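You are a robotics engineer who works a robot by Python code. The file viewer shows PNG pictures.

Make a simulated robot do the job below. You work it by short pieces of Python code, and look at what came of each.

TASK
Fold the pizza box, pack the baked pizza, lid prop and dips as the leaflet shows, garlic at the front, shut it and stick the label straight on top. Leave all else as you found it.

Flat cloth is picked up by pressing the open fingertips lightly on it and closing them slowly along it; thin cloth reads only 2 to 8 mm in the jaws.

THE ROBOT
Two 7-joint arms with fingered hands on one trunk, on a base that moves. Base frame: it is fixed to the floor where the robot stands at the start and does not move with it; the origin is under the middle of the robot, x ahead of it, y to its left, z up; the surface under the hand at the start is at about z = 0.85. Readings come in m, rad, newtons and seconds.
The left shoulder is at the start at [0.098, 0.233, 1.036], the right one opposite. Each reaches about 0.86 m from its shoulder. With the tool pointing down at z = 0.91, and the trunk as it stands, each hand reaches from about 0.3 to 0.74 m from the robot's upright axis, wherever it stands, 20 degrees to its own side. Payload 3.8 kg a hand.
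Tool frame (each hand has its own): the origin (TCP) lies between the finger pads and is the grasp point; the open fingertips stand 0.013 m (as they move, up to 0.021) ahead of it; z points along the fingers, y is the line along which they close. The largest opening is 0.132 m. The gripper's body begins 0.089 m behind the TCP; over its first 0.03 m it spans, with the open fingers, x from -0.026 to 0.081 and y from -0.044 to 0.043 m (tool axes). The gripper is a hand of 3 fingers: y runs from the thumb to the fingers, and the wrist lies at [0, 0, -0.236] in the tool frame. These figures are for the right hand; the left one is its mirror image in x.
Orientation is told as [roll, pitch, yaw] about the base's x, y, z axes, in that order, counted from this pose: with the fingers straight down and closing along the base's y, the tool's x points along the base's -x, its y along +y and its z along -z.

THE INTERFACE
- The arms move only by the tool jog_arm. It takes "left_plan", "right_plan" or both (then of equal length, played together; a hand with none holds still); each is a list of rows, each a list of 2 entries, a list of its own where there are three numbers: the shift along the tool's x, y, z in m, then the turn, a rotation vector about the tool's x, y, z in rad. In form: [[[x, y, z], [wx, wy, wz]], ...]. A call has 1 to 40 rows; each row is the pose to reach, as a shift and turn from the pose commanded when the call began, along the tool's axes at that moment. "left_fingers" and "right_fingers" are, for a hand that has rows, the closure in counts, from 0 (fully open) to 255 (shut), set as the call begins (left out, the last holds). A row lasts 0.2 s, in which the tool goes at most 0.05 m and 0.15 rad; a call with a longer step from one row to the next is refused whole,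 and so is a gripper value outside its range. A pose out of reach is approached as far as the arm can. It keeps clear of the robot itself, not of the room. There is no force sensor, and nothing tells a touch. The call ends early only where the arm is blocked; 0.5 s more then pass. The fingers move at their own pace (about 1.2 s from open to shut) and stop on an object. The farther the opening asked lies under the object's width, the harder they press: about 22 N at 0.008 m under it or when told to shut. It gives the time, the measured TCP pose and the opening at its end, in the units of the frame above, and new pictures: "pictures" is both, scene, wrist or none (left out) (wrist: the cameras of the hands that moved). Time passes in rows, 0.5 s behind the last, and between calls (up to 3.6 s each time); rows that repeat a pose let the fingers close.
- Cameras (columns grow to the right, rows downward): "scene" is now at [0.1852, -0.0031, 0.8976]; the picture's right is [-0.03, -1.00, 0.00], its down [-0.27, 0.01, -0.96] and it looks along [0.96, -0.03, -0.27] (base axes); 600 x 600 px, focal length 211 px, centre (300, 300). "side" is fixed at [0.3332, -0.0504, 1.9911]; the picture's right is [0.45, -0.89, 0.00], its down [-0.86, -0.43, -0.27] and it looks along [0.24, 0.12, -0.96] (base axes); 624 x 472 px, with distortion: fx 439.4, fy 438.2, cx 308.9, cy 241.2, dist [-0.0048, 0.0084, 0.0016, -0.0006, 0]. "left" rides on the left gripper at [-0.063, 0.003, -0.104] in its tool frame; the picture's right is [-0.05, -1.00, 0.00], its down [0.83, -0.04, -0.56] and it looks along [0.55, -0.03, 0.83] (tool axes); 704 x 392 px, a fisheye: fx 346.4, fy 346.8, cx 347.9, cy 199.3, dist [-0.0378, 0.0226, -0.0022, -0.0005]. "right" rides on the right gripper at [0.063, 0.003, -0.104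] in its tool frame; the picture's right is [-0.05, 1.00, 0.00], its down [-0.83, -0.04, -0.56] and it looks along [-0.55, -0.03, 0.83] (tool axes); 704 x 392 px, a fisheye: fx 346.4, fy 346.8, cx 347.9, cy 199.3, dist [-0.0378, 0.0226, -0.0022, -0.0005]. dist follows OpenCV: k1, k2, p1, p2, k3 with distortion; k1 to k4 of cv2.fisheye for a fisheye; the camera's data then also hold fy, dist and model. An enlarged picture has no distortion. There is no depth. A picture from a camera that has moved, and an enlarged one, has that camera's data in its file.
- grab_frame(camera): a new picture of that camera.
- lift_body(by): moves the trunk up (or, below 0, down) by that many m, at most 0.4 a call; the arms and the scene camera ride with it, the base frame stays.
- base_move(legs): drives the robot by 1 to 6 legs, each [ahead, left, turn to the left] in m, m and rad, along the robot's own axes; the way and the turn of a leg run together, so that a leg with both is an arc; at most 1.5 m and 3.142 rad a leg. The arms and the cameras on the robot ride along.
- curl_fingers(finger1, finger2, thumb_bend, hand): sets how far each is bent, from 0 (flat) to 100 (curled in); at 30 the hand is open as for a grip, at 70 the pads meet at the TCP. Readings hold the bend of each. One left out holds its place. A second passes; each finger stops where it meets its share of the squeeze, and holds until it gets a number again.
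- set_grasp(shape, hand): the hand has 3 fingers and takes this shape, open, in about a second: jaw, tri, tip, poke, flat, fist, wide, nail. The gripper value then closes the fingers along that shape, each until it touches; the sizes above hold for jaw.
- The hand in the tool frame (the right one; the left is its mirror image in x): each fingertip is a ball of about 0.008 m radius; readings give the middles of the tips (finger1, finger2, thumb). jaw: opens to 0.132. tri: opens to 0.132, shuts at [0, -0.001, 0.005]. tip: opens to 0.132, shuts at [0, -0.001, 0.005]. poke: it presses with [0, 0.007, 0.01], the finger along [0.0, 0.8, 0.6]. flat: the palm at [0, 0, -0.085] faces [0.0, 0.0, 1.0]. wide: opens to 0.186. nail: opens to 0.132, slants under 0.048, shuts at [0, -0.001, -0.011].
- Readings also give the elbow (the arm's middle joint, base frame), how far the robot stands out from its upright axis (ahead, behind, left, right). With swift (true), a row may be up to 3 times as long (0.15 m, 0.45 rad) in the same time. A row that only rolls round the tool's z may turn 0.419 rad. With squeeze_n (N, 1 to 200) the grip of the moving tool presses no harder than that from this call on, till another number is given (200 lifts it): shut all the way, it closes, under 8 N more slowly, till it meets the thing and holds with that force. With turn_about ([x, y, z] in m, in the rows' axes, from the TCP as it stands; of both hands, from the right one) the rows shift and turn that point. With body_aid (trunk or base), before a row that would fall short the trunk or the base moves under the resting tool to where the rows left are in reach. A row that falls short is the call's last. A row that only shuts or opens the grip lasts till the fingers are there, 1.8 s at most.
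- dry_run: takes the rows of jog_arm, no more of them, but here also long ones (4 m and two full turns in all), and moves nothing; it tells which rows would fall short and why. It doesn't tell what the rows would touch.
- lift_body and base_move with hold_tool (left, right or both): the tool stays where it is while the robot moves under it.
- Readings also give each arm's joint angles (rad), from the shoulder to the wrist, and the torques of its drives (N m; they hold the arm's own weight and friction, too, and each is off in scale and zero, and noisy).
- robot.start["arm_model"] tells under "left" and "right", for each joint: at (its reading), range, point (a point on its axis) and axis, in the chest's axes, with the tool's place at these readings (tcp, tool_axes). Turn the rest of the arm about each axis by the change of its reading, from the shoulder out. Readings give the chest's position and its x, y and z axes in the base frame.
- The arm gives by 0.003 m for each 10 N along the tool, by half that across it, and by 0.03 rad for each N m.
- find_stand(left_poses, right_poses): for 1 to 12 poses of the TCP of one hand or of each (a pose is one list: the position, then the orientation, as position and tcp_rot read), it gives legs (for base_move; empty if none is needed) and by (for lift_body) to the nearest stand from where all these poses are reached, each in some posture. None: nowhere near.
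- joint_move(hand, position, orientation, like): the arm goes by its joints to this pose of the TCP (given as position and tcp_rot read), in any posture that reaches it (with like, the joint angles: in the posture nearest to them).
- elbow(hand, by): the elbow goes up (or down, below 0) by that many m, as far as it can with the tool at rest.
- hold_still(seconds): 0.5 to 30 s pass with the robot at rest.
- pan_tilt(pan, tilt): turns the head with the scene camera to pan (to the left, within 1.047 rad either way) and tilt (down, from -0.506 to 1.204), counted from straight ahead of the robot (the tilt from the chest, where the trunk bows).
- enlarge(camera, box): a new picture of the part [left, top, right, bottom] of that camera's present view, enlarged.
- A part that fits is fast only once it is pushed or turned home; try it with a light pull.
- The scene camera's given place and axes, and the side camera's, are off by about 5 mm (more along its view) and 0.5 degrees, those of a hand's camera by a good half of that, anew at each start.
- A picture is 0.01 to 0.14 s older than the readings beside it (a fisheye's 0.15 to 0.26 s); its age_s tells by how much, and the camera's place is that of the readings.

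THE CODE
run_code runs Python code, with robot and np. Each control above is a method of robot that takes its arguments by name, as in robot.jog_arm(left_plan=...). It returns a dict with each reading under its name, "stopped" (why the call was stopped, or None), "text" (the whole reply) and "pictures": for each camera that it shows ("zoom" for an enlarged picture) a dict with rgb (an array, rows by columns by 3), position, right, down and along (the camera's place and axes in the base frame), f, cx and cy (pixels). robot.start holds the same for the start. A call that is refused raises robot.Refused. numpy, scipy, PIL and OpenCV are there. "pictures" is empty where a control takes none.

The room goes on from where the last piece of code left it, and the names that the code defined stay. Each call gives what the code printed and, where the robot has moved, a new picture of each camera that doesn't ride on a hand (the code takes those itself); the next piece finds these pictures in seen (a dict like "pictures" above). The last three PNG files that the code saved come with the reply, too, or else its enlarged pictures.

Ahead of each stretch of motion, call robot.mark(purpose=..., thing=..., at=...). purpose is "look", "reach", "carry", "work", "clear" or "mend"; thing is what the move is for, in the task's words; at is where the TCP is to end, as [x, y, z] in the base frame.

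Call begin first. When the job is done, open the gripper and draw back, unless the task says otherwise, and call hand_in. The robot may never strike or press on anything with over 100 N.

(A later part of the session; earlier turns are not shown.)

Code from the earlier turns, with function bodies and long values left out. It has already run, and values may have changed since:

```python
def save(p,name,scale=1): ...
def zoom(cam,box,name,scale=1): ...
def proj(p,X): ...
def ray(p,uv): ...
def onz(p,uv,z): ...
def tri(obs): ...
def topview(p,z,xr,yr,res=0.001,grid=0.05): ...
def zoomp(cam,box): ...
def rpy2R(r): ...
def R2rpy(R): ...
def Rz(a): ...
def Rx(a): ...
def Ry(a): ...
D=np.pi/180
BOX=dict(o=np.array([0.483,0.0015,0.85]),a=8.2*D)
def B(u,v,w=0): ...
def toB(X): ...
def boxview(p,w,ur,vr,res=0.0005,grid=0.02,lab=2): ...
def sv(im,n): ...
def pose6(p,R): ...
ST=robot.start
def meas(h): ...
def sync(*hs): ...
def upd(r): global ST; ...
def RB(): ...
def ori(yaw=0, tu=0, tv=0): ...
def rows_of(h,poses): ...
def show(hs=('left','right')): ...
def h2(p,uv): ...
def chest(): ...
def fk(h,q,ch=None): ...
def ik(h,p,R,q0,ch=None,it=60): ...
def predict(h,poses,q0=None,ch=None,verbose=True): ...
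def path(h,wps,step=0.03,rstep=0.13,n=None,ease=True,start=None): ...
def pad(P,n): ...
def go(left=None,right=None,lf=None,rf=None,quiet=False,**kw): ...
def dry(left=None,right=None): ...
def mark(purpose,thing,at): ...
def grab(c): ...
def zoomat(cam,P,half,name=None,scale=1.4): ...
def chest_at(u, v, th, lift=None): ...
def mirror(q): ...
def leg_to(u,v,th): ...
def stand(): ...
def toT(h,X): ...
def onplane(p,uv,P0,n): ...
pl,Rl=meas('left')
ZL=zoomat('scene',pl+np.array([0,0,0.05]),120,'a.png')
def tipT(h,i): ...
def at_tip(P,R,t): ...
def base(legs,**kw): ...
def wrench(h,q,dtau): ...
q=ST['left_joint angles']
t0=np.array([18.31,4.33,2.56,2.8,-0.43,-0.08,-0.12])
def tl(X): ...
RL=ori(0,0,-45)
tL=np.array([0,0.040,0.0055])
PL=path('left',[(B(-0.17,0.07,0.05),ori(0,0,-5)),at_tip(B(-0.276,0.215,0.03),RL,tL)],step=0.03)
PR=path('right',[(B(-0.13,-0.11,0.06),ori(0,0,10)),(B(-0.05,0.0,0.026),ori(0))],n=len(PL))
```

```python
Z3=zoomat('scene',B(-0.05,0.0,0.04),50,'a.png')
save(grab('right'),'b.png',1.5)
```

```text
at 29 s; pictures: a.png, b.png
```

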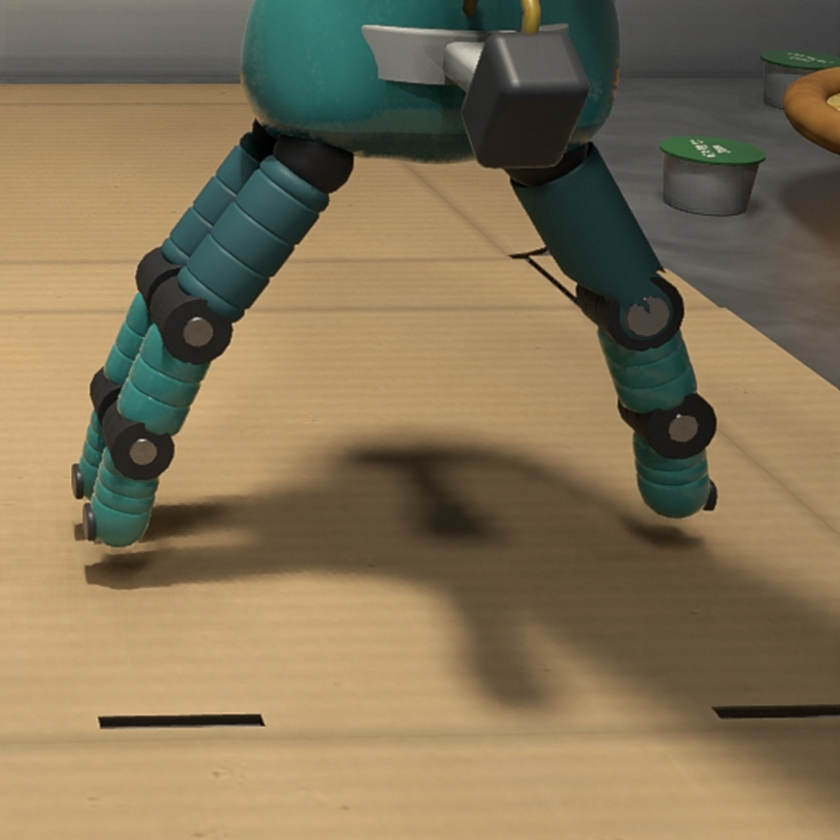

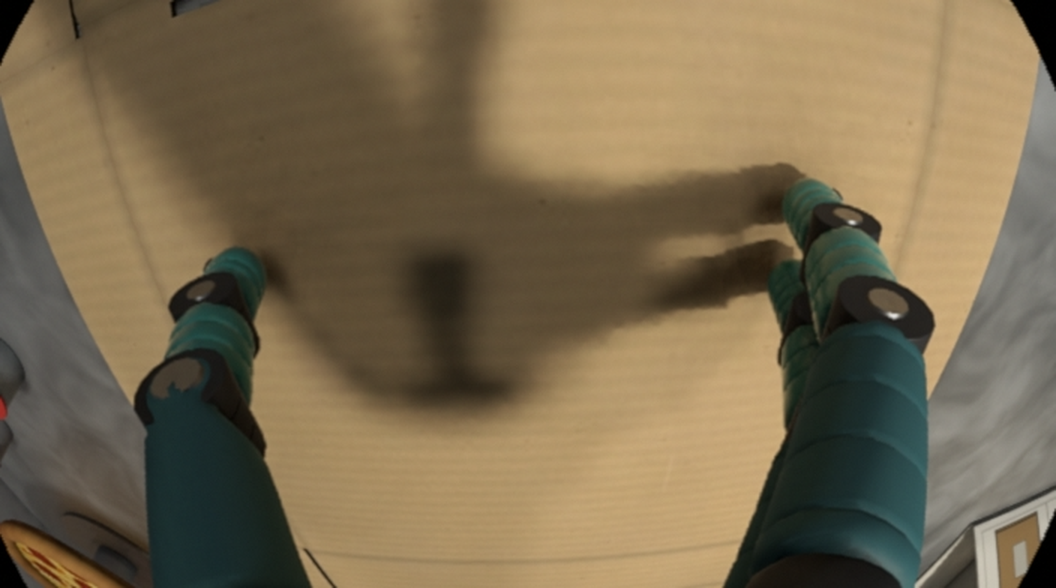

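```python
RH=ori(0,0,1.4)
PR=[(B(-0.05,0.0,w),RH) for w in (0.020,0.015,0.0115,0.0095)]
PR+=path('right',[(B(-0.09,0.0,0.0095),RH)],step=0.014,start=PR[-1])
mark('carry','pizza box blank',B(-0.21,0,0.016))
t0=np.array(ST['right_joint torques'])
go(None,PR)
print(wrench('right',ST['right_joint angles'],np.array(ST['right_joint torques'])-t0))
sv(boxview(grab('left'),0.003,(-0.42,-0.10),(-0.2,0.2),res=0.0005,grid=0.01),'b.png')
```

```text
right B [-88.1   1.8  13.2] err [1.9 1.8 3.7] roterr [-0.9 -0.6  0.2] w 0.1299 elb [-340. -160.  240.] q [ 1.29  0.56 -0.88  1.07 -1.98  1.63  2.24]
    tips(B) [[-100.6, 75.9, 8.8], [-75.9, 76.1, 9.3], [-87.6, -73.6, 9.8]] tq [11.4, 2.83, 2.96, 0.87, 0.93, 0.31, 0.09]
[ 3.2 -2.   8.8]
at 31 s; pictures: scene, side, b.png
```

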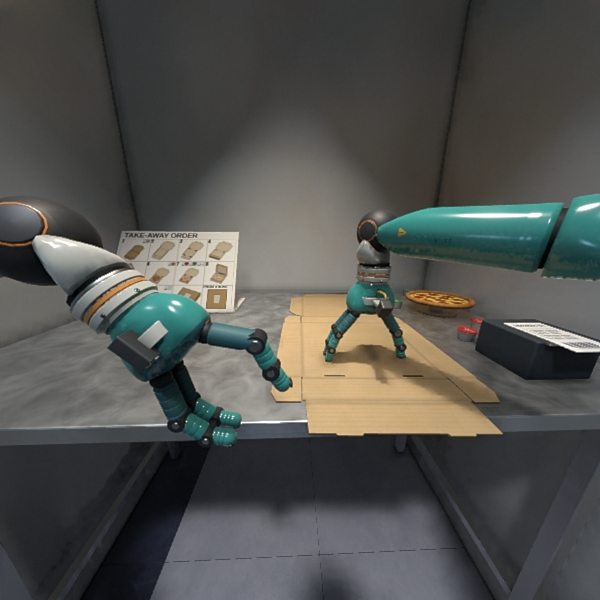

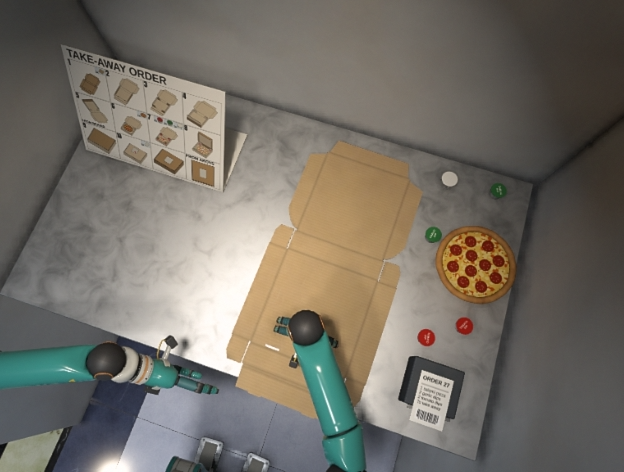

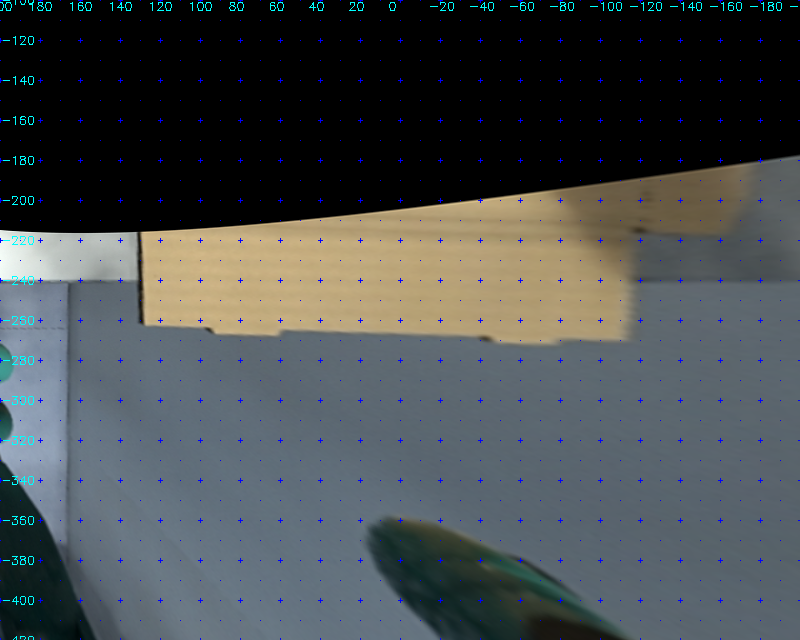

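```python
Z3=zoomat('scene',B(-0.09,0.0,0.03),55,'a.png')
RH=ori(1.5,0,1.2)
PR=[(B(-0.089,0.001,0.0138),RH)]
PR+=path('right',[(B(-0.14,0.001,0.0138),RH)],step=0.014,start=PR[-1])
go(None,PR)
sv(boxview(grab('left'),0.003,(-0.42,-0.10),(-0.2,0.2),res=0.0005,grid=0.01),'b.png')
sv(boxview(grab('right'),0.003,(-0.24,0.16),(-0.2,0.2),res=0.0005,grid=0.01),'c.png')
```

```text
right B [-139.8    4.1   15.9] err [0.2 3.1 2.1] roterr [-0.6 -0.2  0.3] w 0.1318 elb [-356. -205.  222.] q [ 1.19  0.64 -0.84  1.38 -1.98  1.7   2.37]
    tips(B) [[-154.4, 77.8, 11.8], [-130.6, 79.6, 11.2], [-137.5, -70.6, 9.8]] tq [13.83, 4.55, 4.89, 1.27, 0.38, 0.24, 0.07]
at 32 s; pictures: scene, side, a.png, b.png, c.png
```

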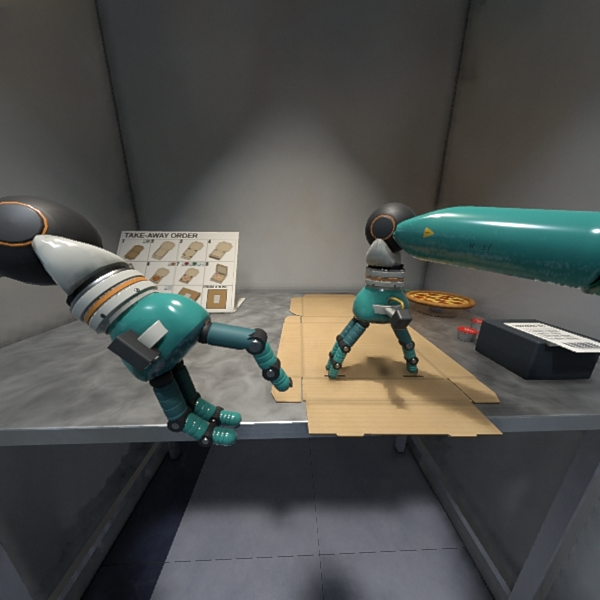

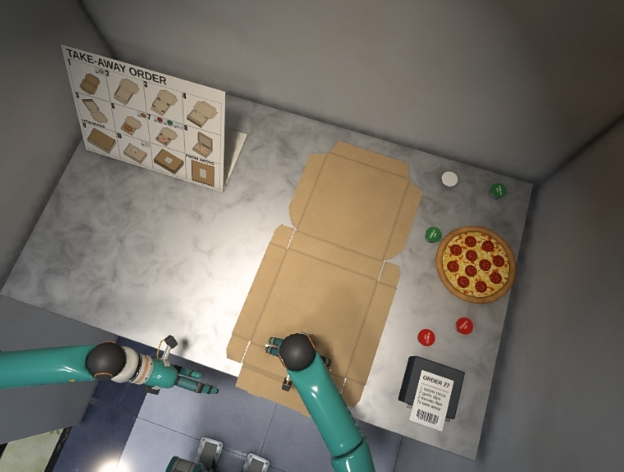

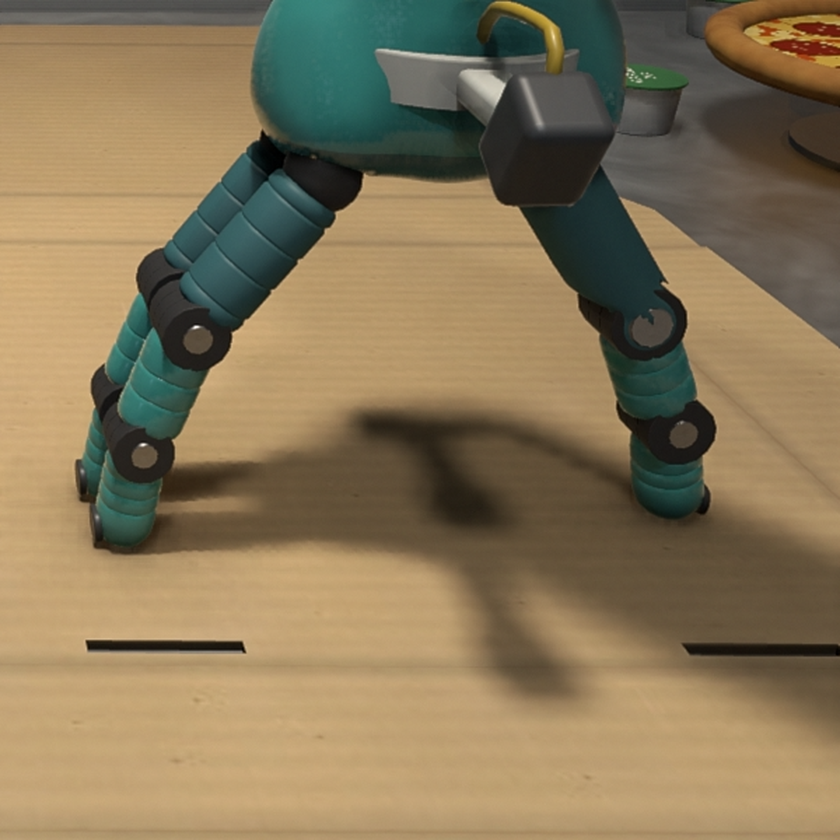

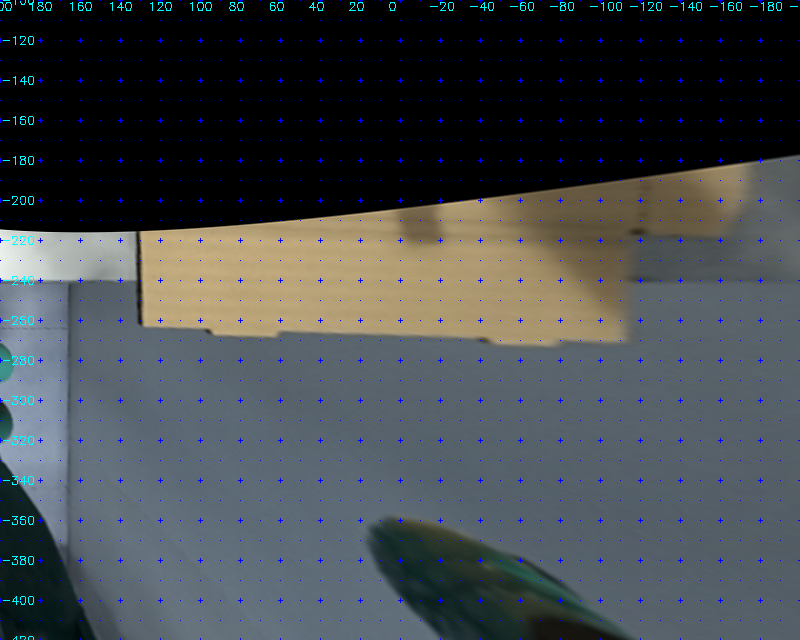

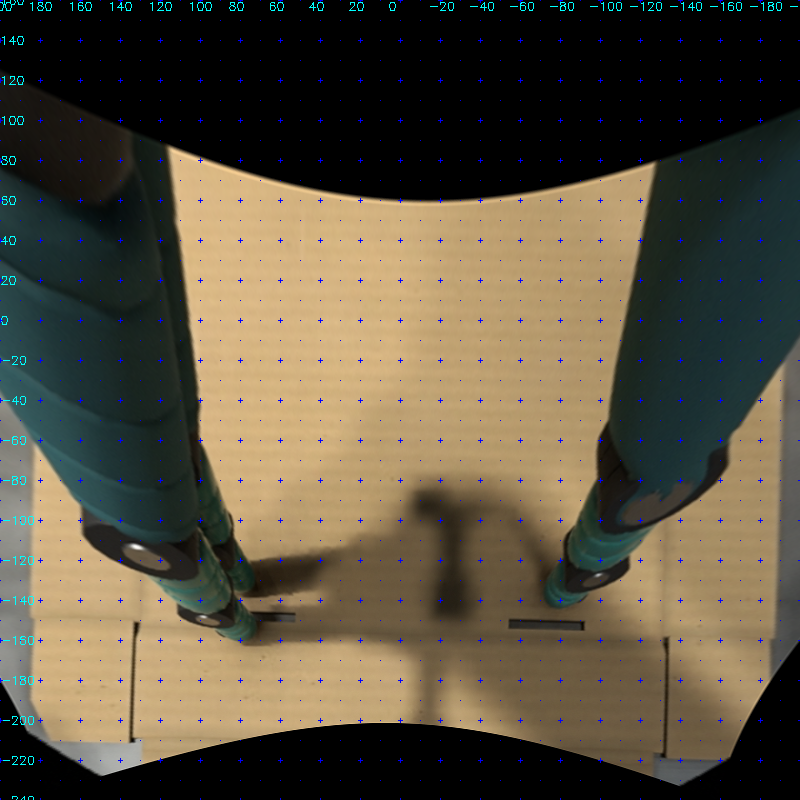

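```python
RH=ori(-1.8,0,1.0);RH2=ori(0,0,1.0)
PR=path('right',[(B(-0.11,0.0,0.024),RH),(B(-0.07,0.0,0.020),RH)],step=0.025)
PR+=[(B(-0.07,0.0,w),RH) for w in (0.013,0.008,0.0055,0.0055)]
PR+=path('right',[(B(-0.14,0.0,0.0055),RH2)],step=0.012,start=PR[-1])
mark('mend','pizza box blank',B(-0.21,0,0.012))
go(None,PR)
print(wrench('right',ST['right_joint angles'],np.array(ST['right_joint torques'])-np.array([13.83,4.55,4.89,1.27,0.38,0.24,0.07])))
sv(boxview(grab('left'),0.002,(-0.42,-0.10),(-0.2,0.2),res=0.0005,grid=0.01),'b.png')
Z3=zoomat('scene',B(-0.14,0.0,0.03),65,'a.png')
```

```text
right B [-136.1    2.5   14.6] err [3.9 2.5 9.1] roterr [-0.7 -1.   0.3] w 0.1318 elb [-362. -202.  223.] q [ 1.19  0.65 -0.86  1.38 -1.99  1.68  2.4 ]
    tips(B) [[-148.7, 76.6, 9.9], [-124.3, 76.9, 10.4], [-135.6, -72.8, 9.8]] tq [6.53, 1.98, 0.91, 0.7, 1.53, 0.66, 0.1]
[ 4.6 -1.9 12. ]
at 36 s; pictures: scene, side, b.png, a.png
```

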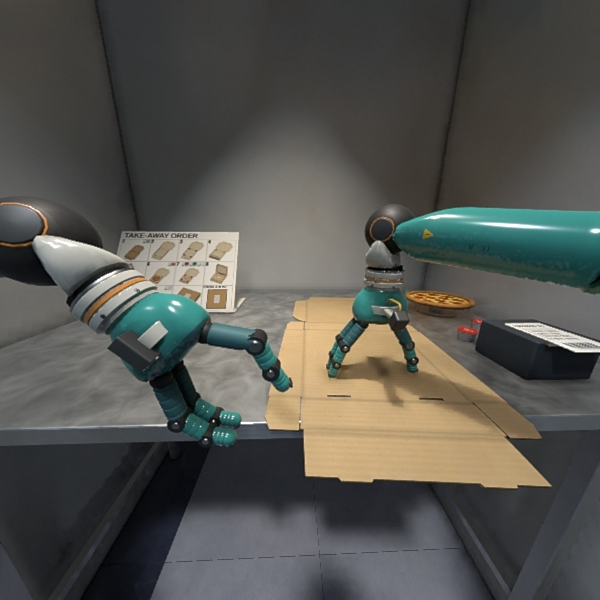

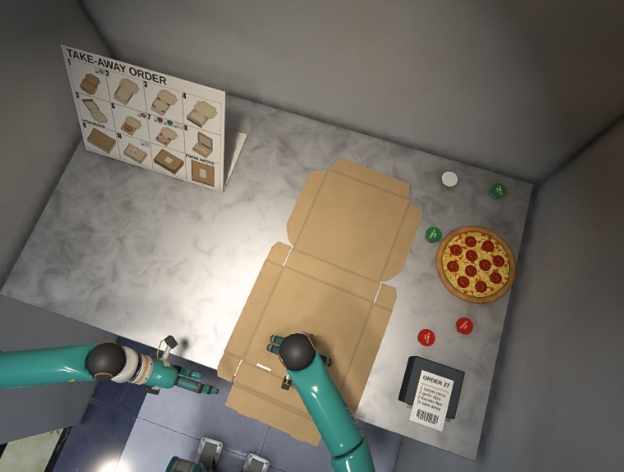

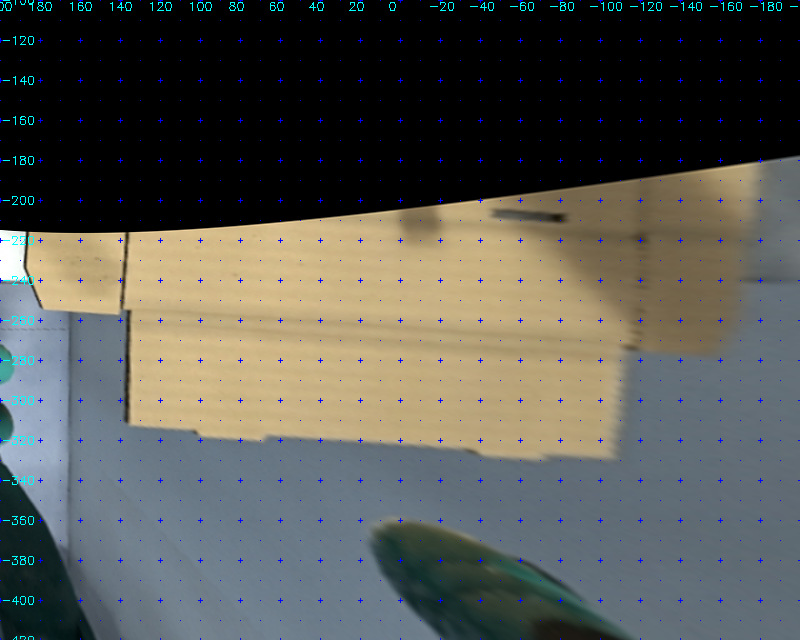

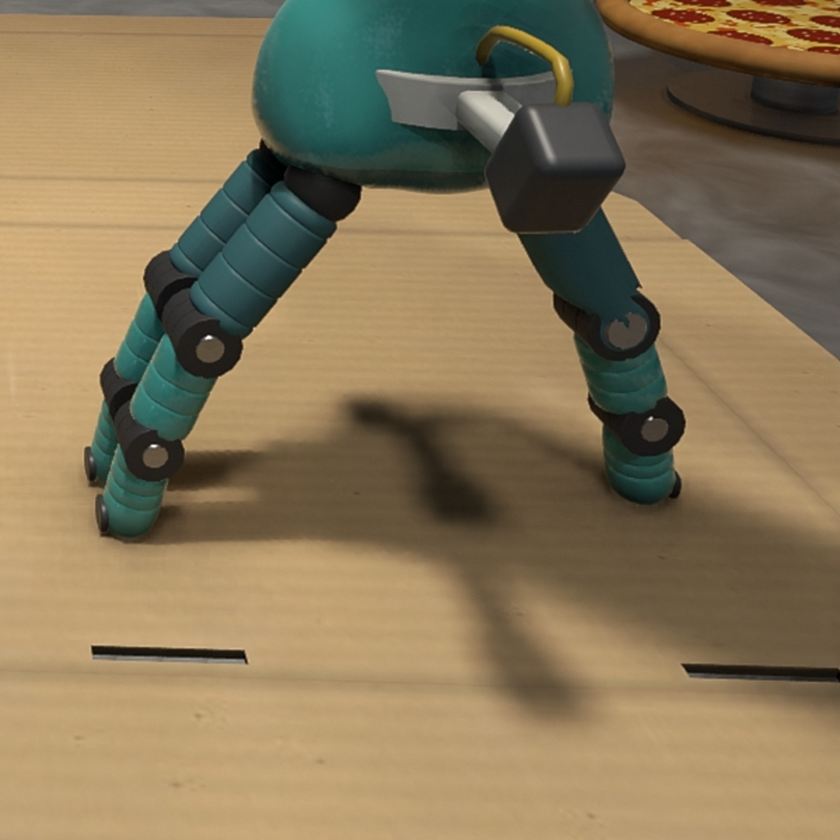

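```python
RH3=ori(1,0,-0.3);RH4=ori(5,0,-0.3)
PR=path('right',[(B(-0.15,0.0,0.0045),RH3),(B(-0.219,-0.005,0.0045),RH4)],step=0.012)
go(None,PR)
sv(boxview(grab('left'),0.002,(-0.44,-0.14),(-0.2,0.24),res=0.0005,grid=0.01),'b.png')
sv(boxview(grab('right'),0.002,(-0.32,0.08),(-0.22,0.22),res=0.0005,grid=0.01),'c.png')
sv(boxview(zoomp('side',[180,160,420,470]),0.002,(-0.44,0.36),(-0.3,0.3),res=0.0008,grid=0.02),'a.png')
```

```text
right B [-215.3   -1.5   13.7] err [3.7 3.5 9.2] roterr [ 0.5 -0.7 -0.3] w 0.1314 elb [-388. -245.  210.] q [ 1.07  0.76 -0.85  1.75 -1.96  1.74  2.54]
    tips(B) [[-233.5, 71.4, 8.9], [-209.2, 72.7, 8.9], [-209.1, -76.6, 9.2]] tq [4.39, 3.88, -0.49, 0.44, 1.19, 1.1, -0.19]
at 38 s; pictures: scene, side, b.png, c.png, a.png
```

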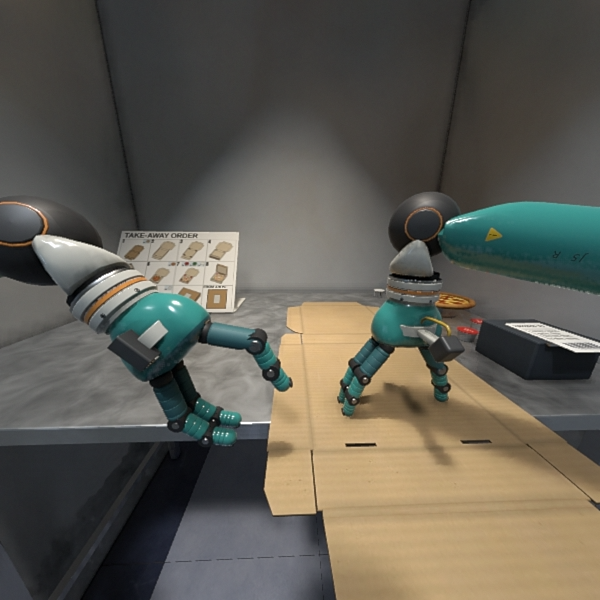

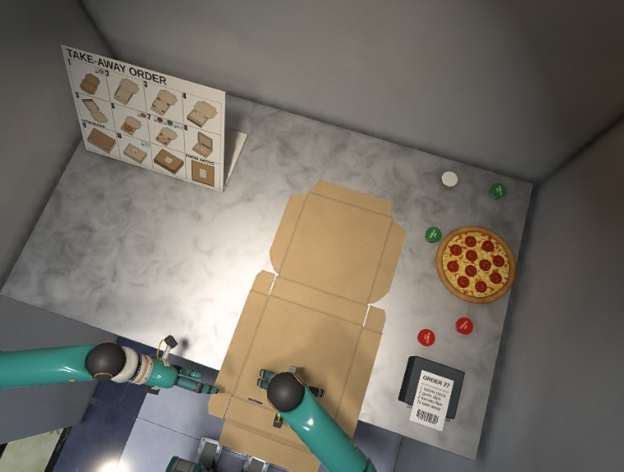

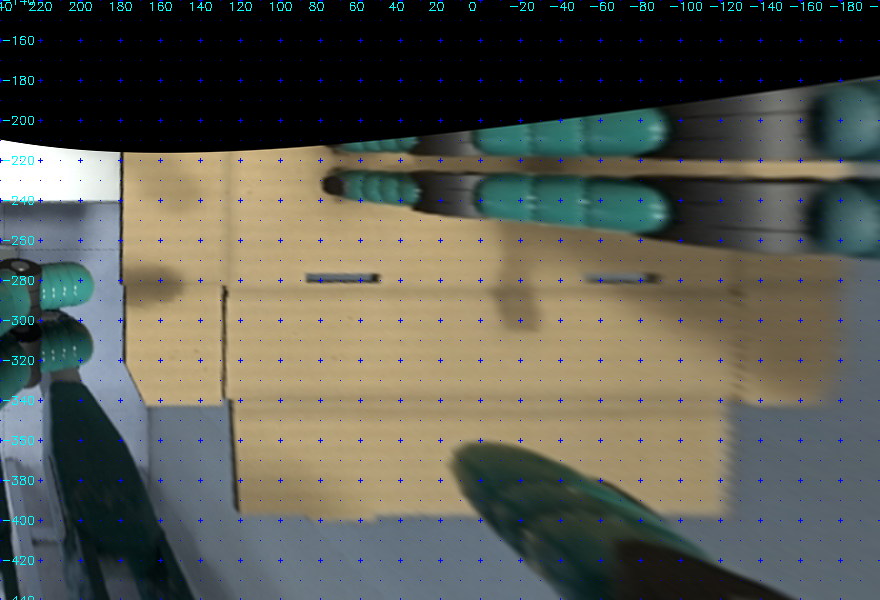

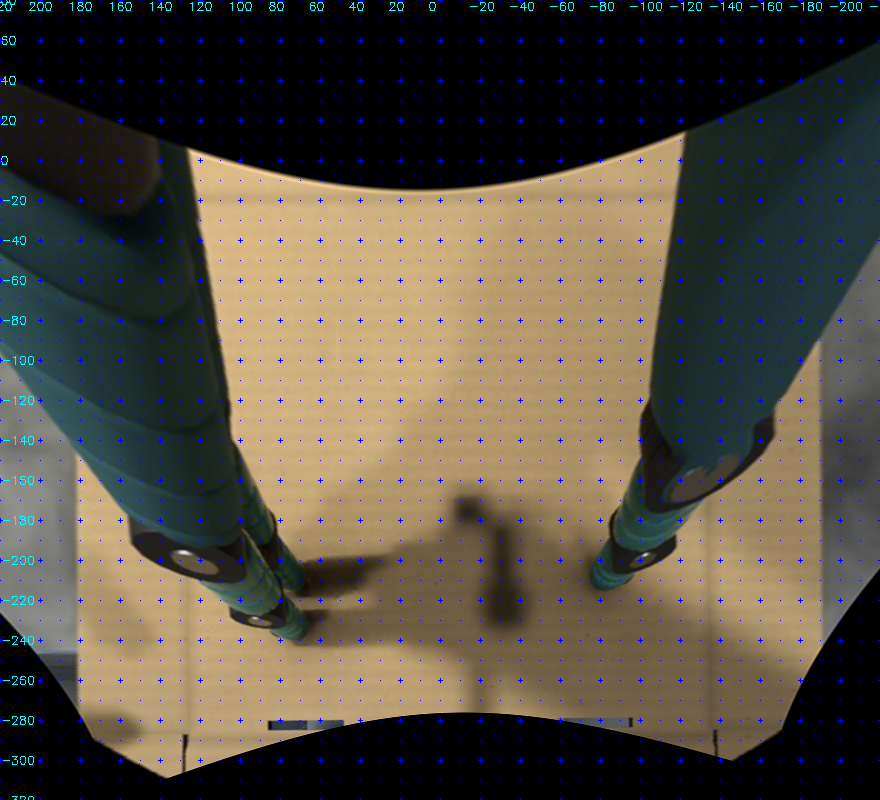

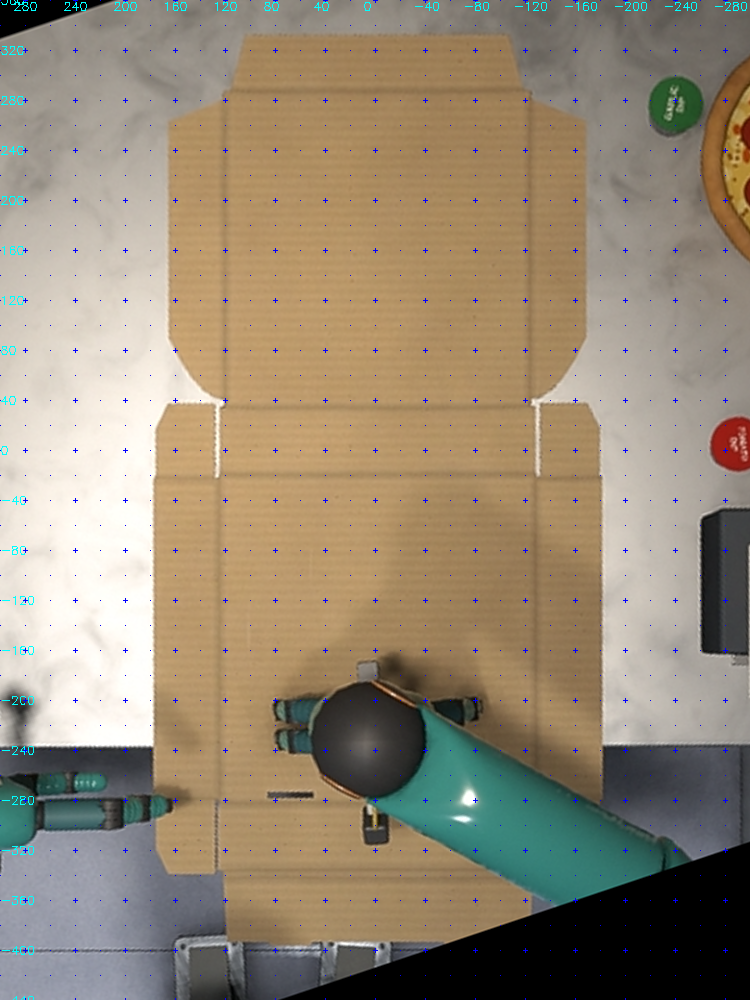

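```python
def arc_side(sgn,vh,u,ths,r0=0.042,r1=0.037,off=0.011):
    out=[]
    for th in ths:
        r=r0+(r1-r0)*min(1,max(0,th)/90);t=th*D
        out.append(B(u,vh+sgn*(r*np.cos(t)+off*np.sin(t)),0.002+r*np.sin(t)-off*np.cos(t)))
    return out
uL=-0.271
PL=path('left',[at_tip(B(uL,0.207,-0.005),RL,tL),at_tip(B(uL,0.195,-0.020),RL,tL),at_tip(B(uL,0.170,-0.019),RL,tL)],step=0.018)
mark('reach','pizza box left side wall',PL[-1][0])
PL2=[at_tip(P,RL,tL) for P in arc_side(1,0.126,uL,[-3,5,14,23,32,41,50])]
dry(PL+PL2)
go(PL,quiet=True)
mark('work','fold left side wall',PL2[-1][0])
go(PL2);show(['right'])
print(wrench('left',ST['left_joint angles'],np.array(ST['left_joint torques'])-np.array([14.07,5.33,4.54,4.12,-0.19,-0.5,-0.17])))
Z3=zoomat('scene',B(-0.27,0.13,0.03),110,'a.png')
```

```text
dry: every row is in reach
left B [-272.6  136.8   55.7] err [-1.6  1.5 -1.4] roterr [-0.1 -0.   0.1] w 0.0681 elb [-392.  576.  250.] q [ 1.17  0.92 -1.17  1.95 -1.55  0.77 -0.46]
    tips(B) [[-260.5, 163.6, 20.7], [-283.9, 163.4, 21.7], [-272.3, 104.8, 81.1]] tq [19.18, 4.09, 8.83, 5.56, 0.11, -2.37, -0.2]
right B [-216.3   -1.6   14.4] err [2.7 3.4 9.9] roterr [ 0.7 -0.3 -0.1] w 0.131 elb [-387. -243.  209.] q [ 1.07  0.76 -0.84  1.75 -1.96  1.74  2.53]
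    tips(B) [[-234.4, 71.4, 8.4], [-210.4, 73.7, 10.3], [-209.8, -76.7, 9.6]] tq [5.01, 3.78, 0.32, 0.5, 0.68, 0.44, -0.03]
[-1.4  2.6 -9.2]
at 43 s; pictures: scene, side, a.png
```

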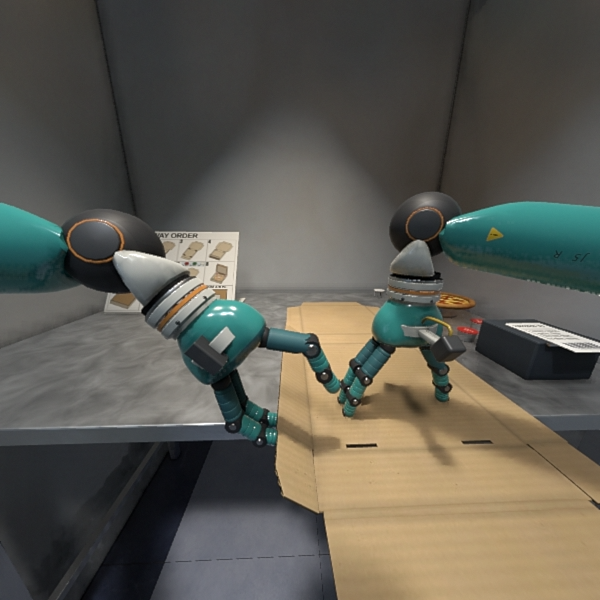

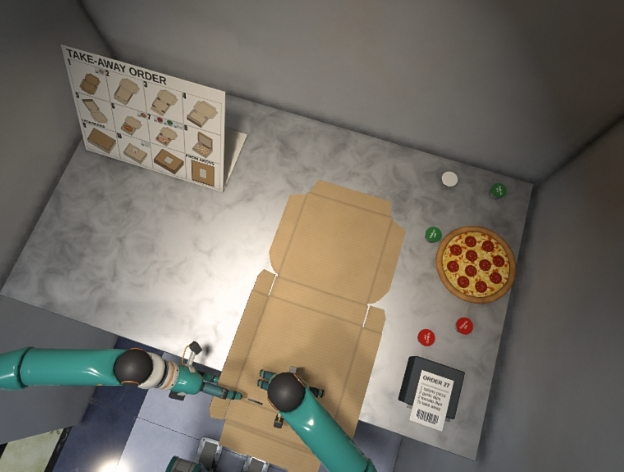

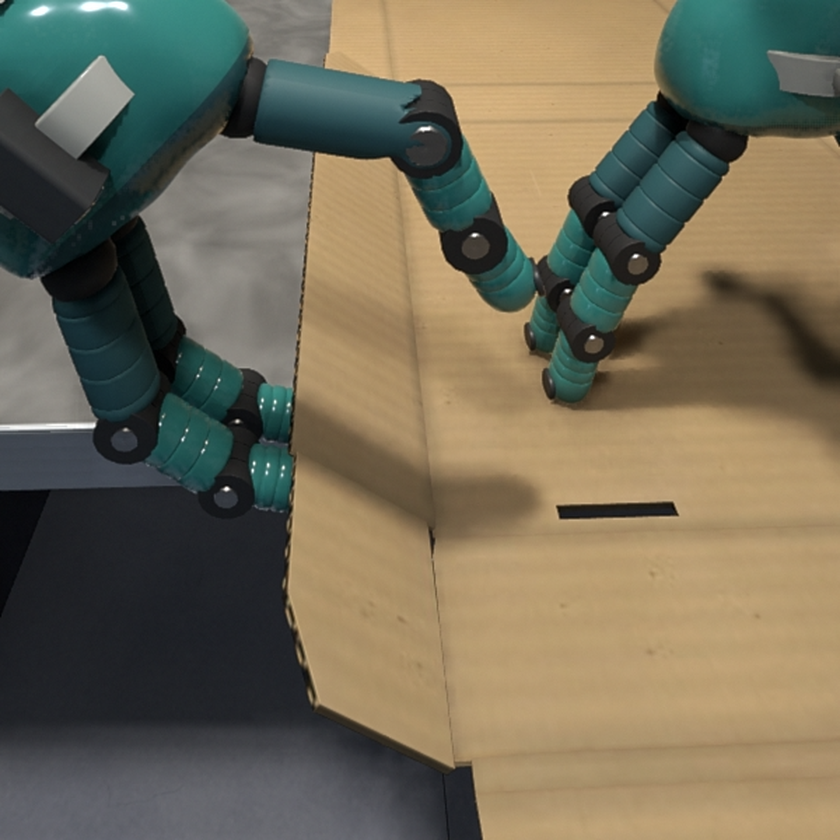

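```python
PL2=[at_tip(P,RL,tL) for P in arc_side(1,0.126,uL,[58,66,74,82,90,98,106,113,118],r1=0.040)]
PR=[(B(-0.217,-0.003,0.002),RH4)]
mark('work','fold left side wall',PL2[-1][0])
go(PL2,PR)
print(wrench('left',ST['left_joint angles'],np.array(ST['left_joint torques'])-np.array([14.07,5.33,4.54,4.12,-0.19,-0.5,-0.17])))
Z3=zoomat('scene',B(-0.27,0.11,0.03),110,'a.png')
```

```text
left B [-271.6   94.3   74.5] err [-0.6  1.8 -0.2] roterr [ 0.6 -0.2  0.1] w 0.0633 elb [-370.  543.  256.] q [ 1.25  0.82 -1.18  1.92 -1.61  0.8  -0.33]
    tips(B) [[-259.3, 118.5, 43.6], [-283.2, 118.6, 43.7], [-271.4, 62.0, 99.6]] tq [17.31, 0.89, 6.31, 5.48, 0.06, -2.16, -0.21]
right B [-215.8   -2.5   14.2] err [ 1.2  0.5 12.2] roterr [ 0.6 -0.4  0.1] w 0.1309 elb [-387. -245.  209.] q [ 1.07  0.76 -0.85  1.75 -1.96  1.74  2.52]
    tips(B) [[-234.5, 70.9, 9.6], [-210.1, 72.9, 10.1], [-208.6, -78.3, 9.8]] tq [4.64, 1.43, -0.8, 0.27, 0.17, -0.8, 0.07]
[-0.6  9.2 -1.6]
at 45 s; pictures: scene, side, a.png
```

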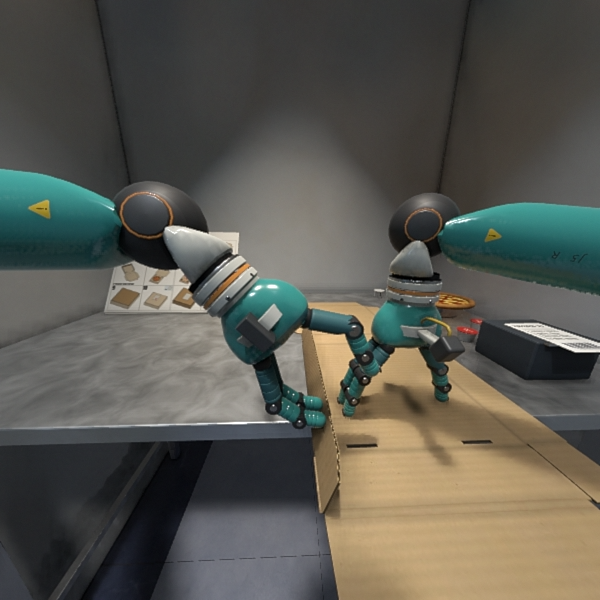

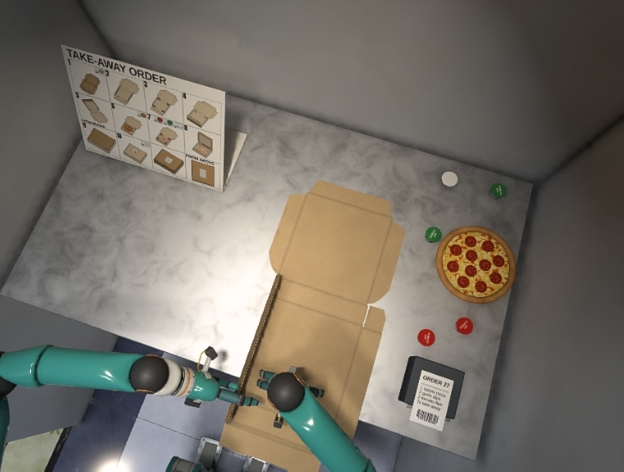

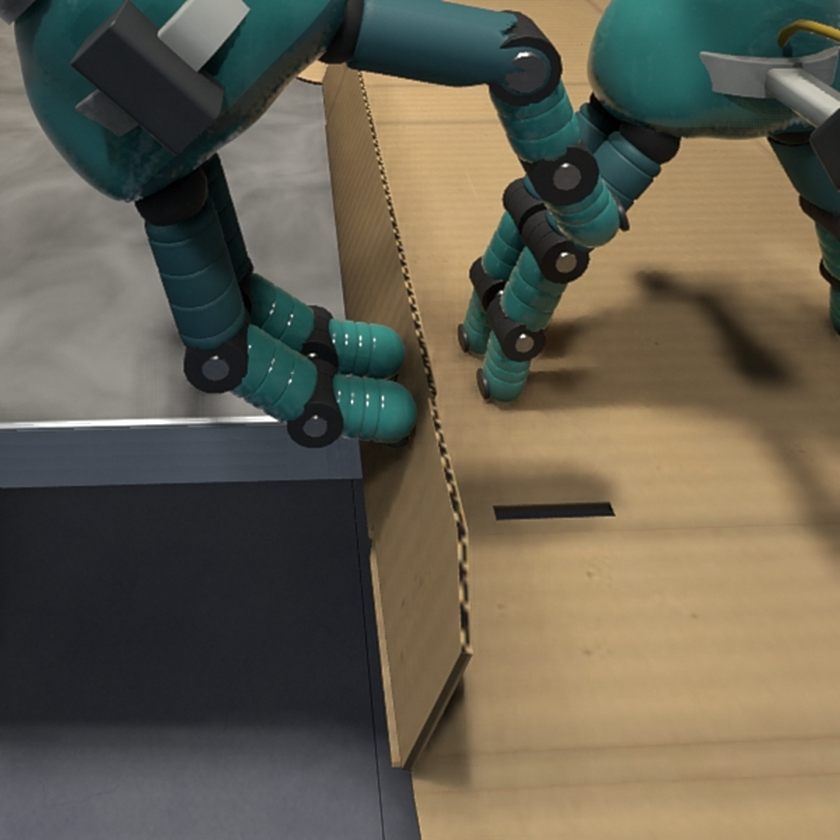

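```python
PL=path('left',[at_tip(B(uL,0.172,0.043),RL,tL)],step=0.018)
mark('clear','left side wall',PL[-1][0])
go(PL)
Z3=zoomat('scene',B(-0.30,0.12,0.02),90,'a.png')
def onu(p,uv,u): return toB(onplane(p,uv,B(u,0,0),RB()[:,0]))
def onv(p,uv,v): return toB(onplane(p,uv,B(0,v,0),RB()[:,1]))
def onw(p,uv,w): return toB(onplane(p,uv,B(0,0,w),RB()[:,2]))
```

```text
left B [-272.   147.3   74.1] err [-1.  -0.3 -1.1] roterr [ 0.  -0.2 -0. ] w 0.0648 elb [-398.  587.  258.] q [ 1.18  0.96 -1.13  1.98 -1.5   0.8  -0.48]
    tips(B) [[-259.0, 172.1, 42.5], [-283.6, 172.0, 41.9], [-271.8, 115.3, 99.5]] tq [14.75, 4.27, 4.6, 4.06, -0.09, -0.5, -0.24]
at 47 s; pictures: scene, side, a.png
```

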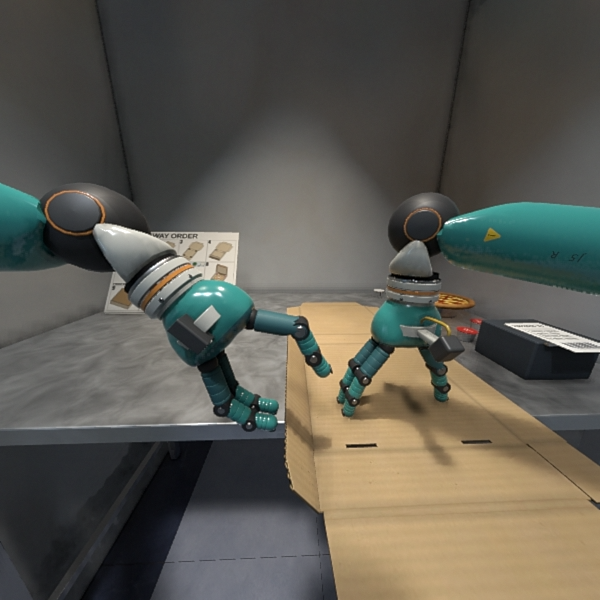

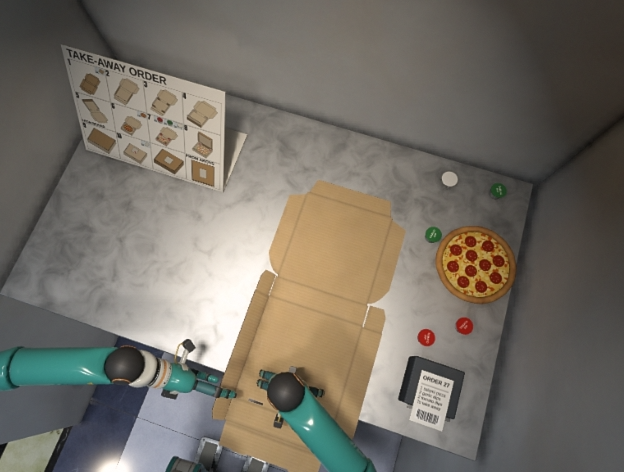

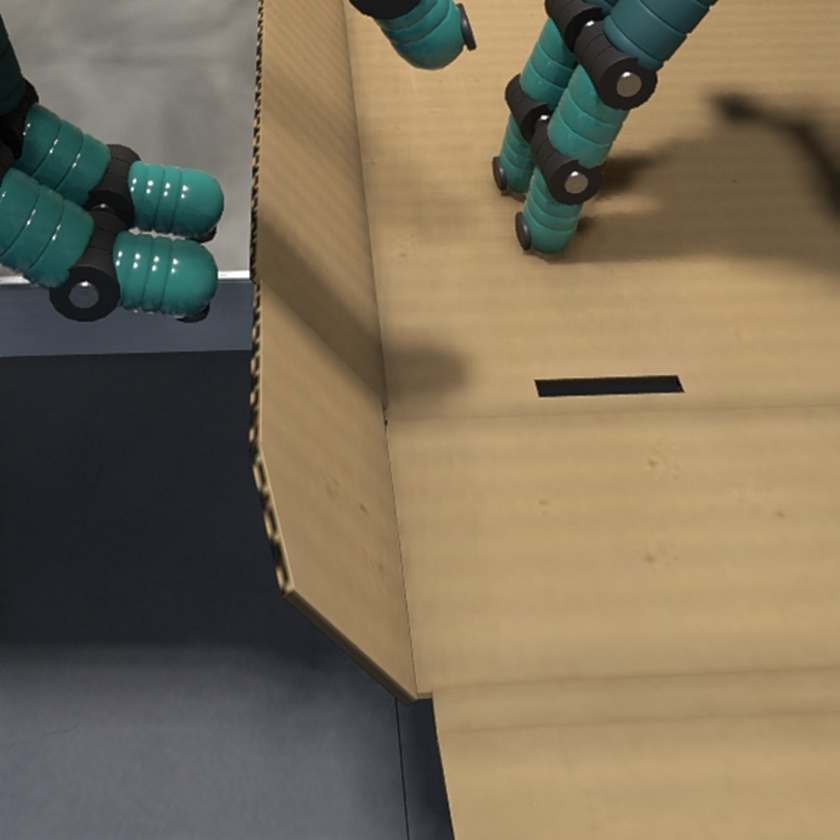

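```python
a=onw(Z3,np.array((386,420))/1.4,0.002);print('hinge end',a)
b=onu(Z3,np.array((261,285))/1.4,a[0]);print('top',b,np.degrees(np.arctan2(b[2]-a[2],b[1]-a[1])),np.linalg.norm(b-a))
a2=onw(Z3,np.array((416,697))/1.4,0.002);b2=onu(Z3,np.array((290,590))/1.4,a2[0]);print(a2,b2,np.degrees(np.arctan2(b2[2]-a2[2],b2[1]-a2[1])))
print('slot',onw(Z3,np.array((535,380))/1.4,0.002),onw(Z3,np.array((683,391))/1.4,0.002))
Ll=grab('left');save(Ll,'b.png',1.5)
sv(boxview(grab('right'),0.002,(-0.32,0.08),(-0.22,0.22),res=0.0005,grid=0.01),'c.png')
```

```text
hinge end [-0.28444125  0.12686416  0.002     ]
top [-0.28444125  0.15640829  0.04348336] 54.541823197254814 0.05092861799050167
[-0.33862776  0.12620603  0.002     ] [-0.33862776  0.14976777  0.03109439] 50.99814027234212
slot [-0.27515289  0.08830388  0.002     ] [-0.27919307  0.05209642  0.002     ]
at 47 s; pictures: b.png, c.png
```

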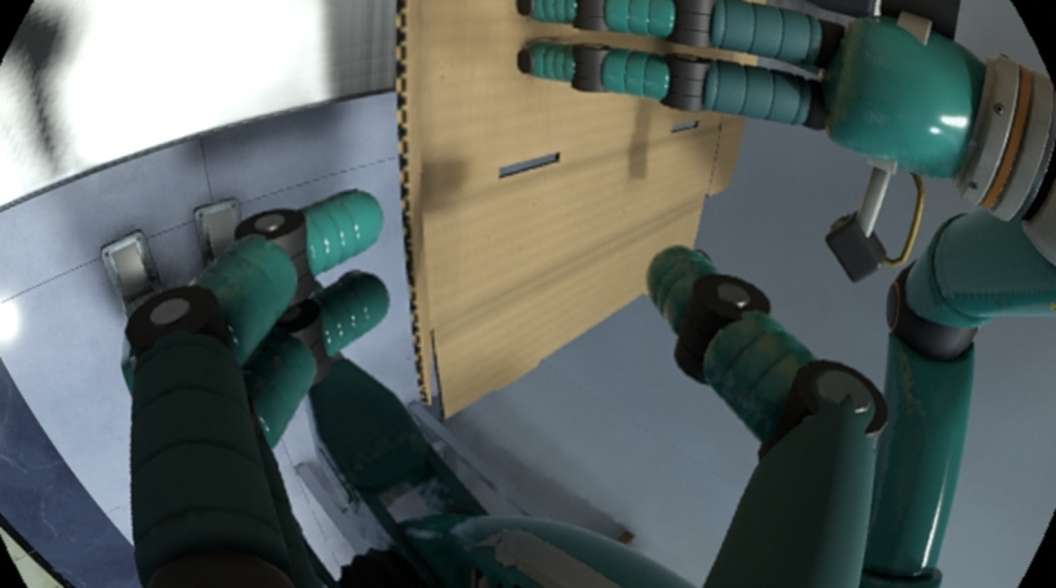

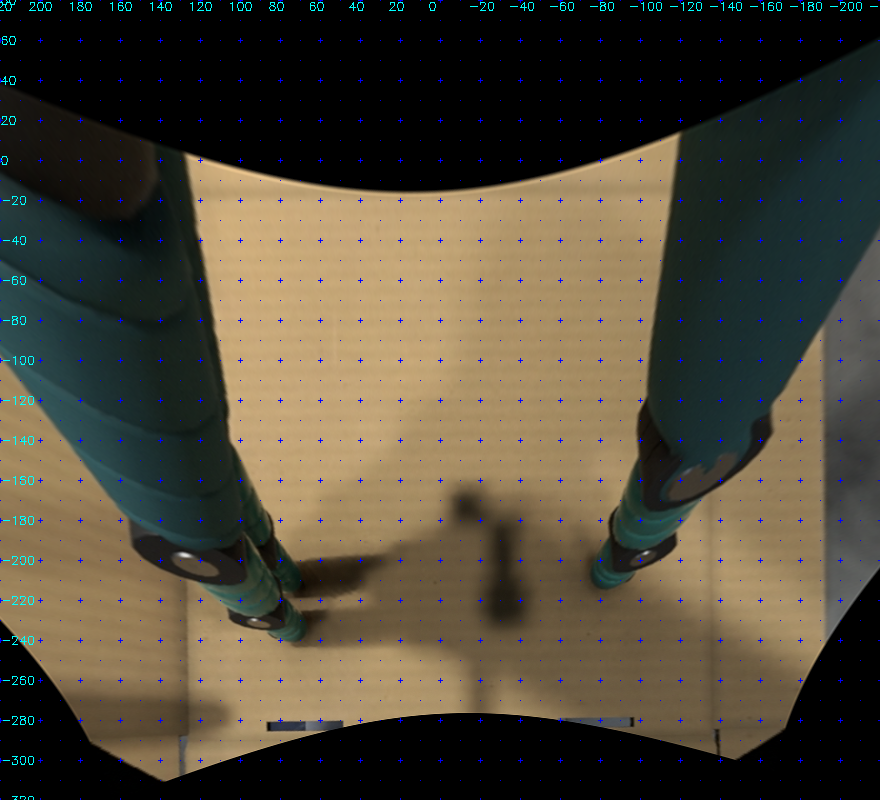

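```python
PL2=[at_tip(P,RL,tL) for P in arc_side(1,0.1255,uL,[62,78,94,108,120,131,140,147,152,154],r0=0.04,r1=0.039,off=0.012)]
mark('work','fold left side wall',PL2[-1][0])
go(PL2)
print(wrench('left',ST['left_joint angles'],np.array(ST['left_joint torques'])-np.array([14.07,5.33,4.54,4.12,-0.19,-0.5,-0.17])))
Z3=zoomat('scene',B(-0.30,0.11,0.02),90,'a.png')
```

```text
left B [-271.7   78.3   64. ] err [-0.7  6.9  1.9] roterr [ 1.2 -0.1  0.2] w 0.0631 elb [-359.  523.  251.] q [ 1.27  0.76 -1.21  1.88 -1.65  0.8  -0.29]
    tips(B) [[-259.6, 103.0, 32.8], [-283.6, 102.5, 33.7], [-271.3, 45.7, 88.7]] tq [14.84, -1.54, 3.81, 4.41, -0.15, -2.09, -0.29]
[-1.9 16.3  7.2]
at 49 s; pictures: scene, side, a.png
```

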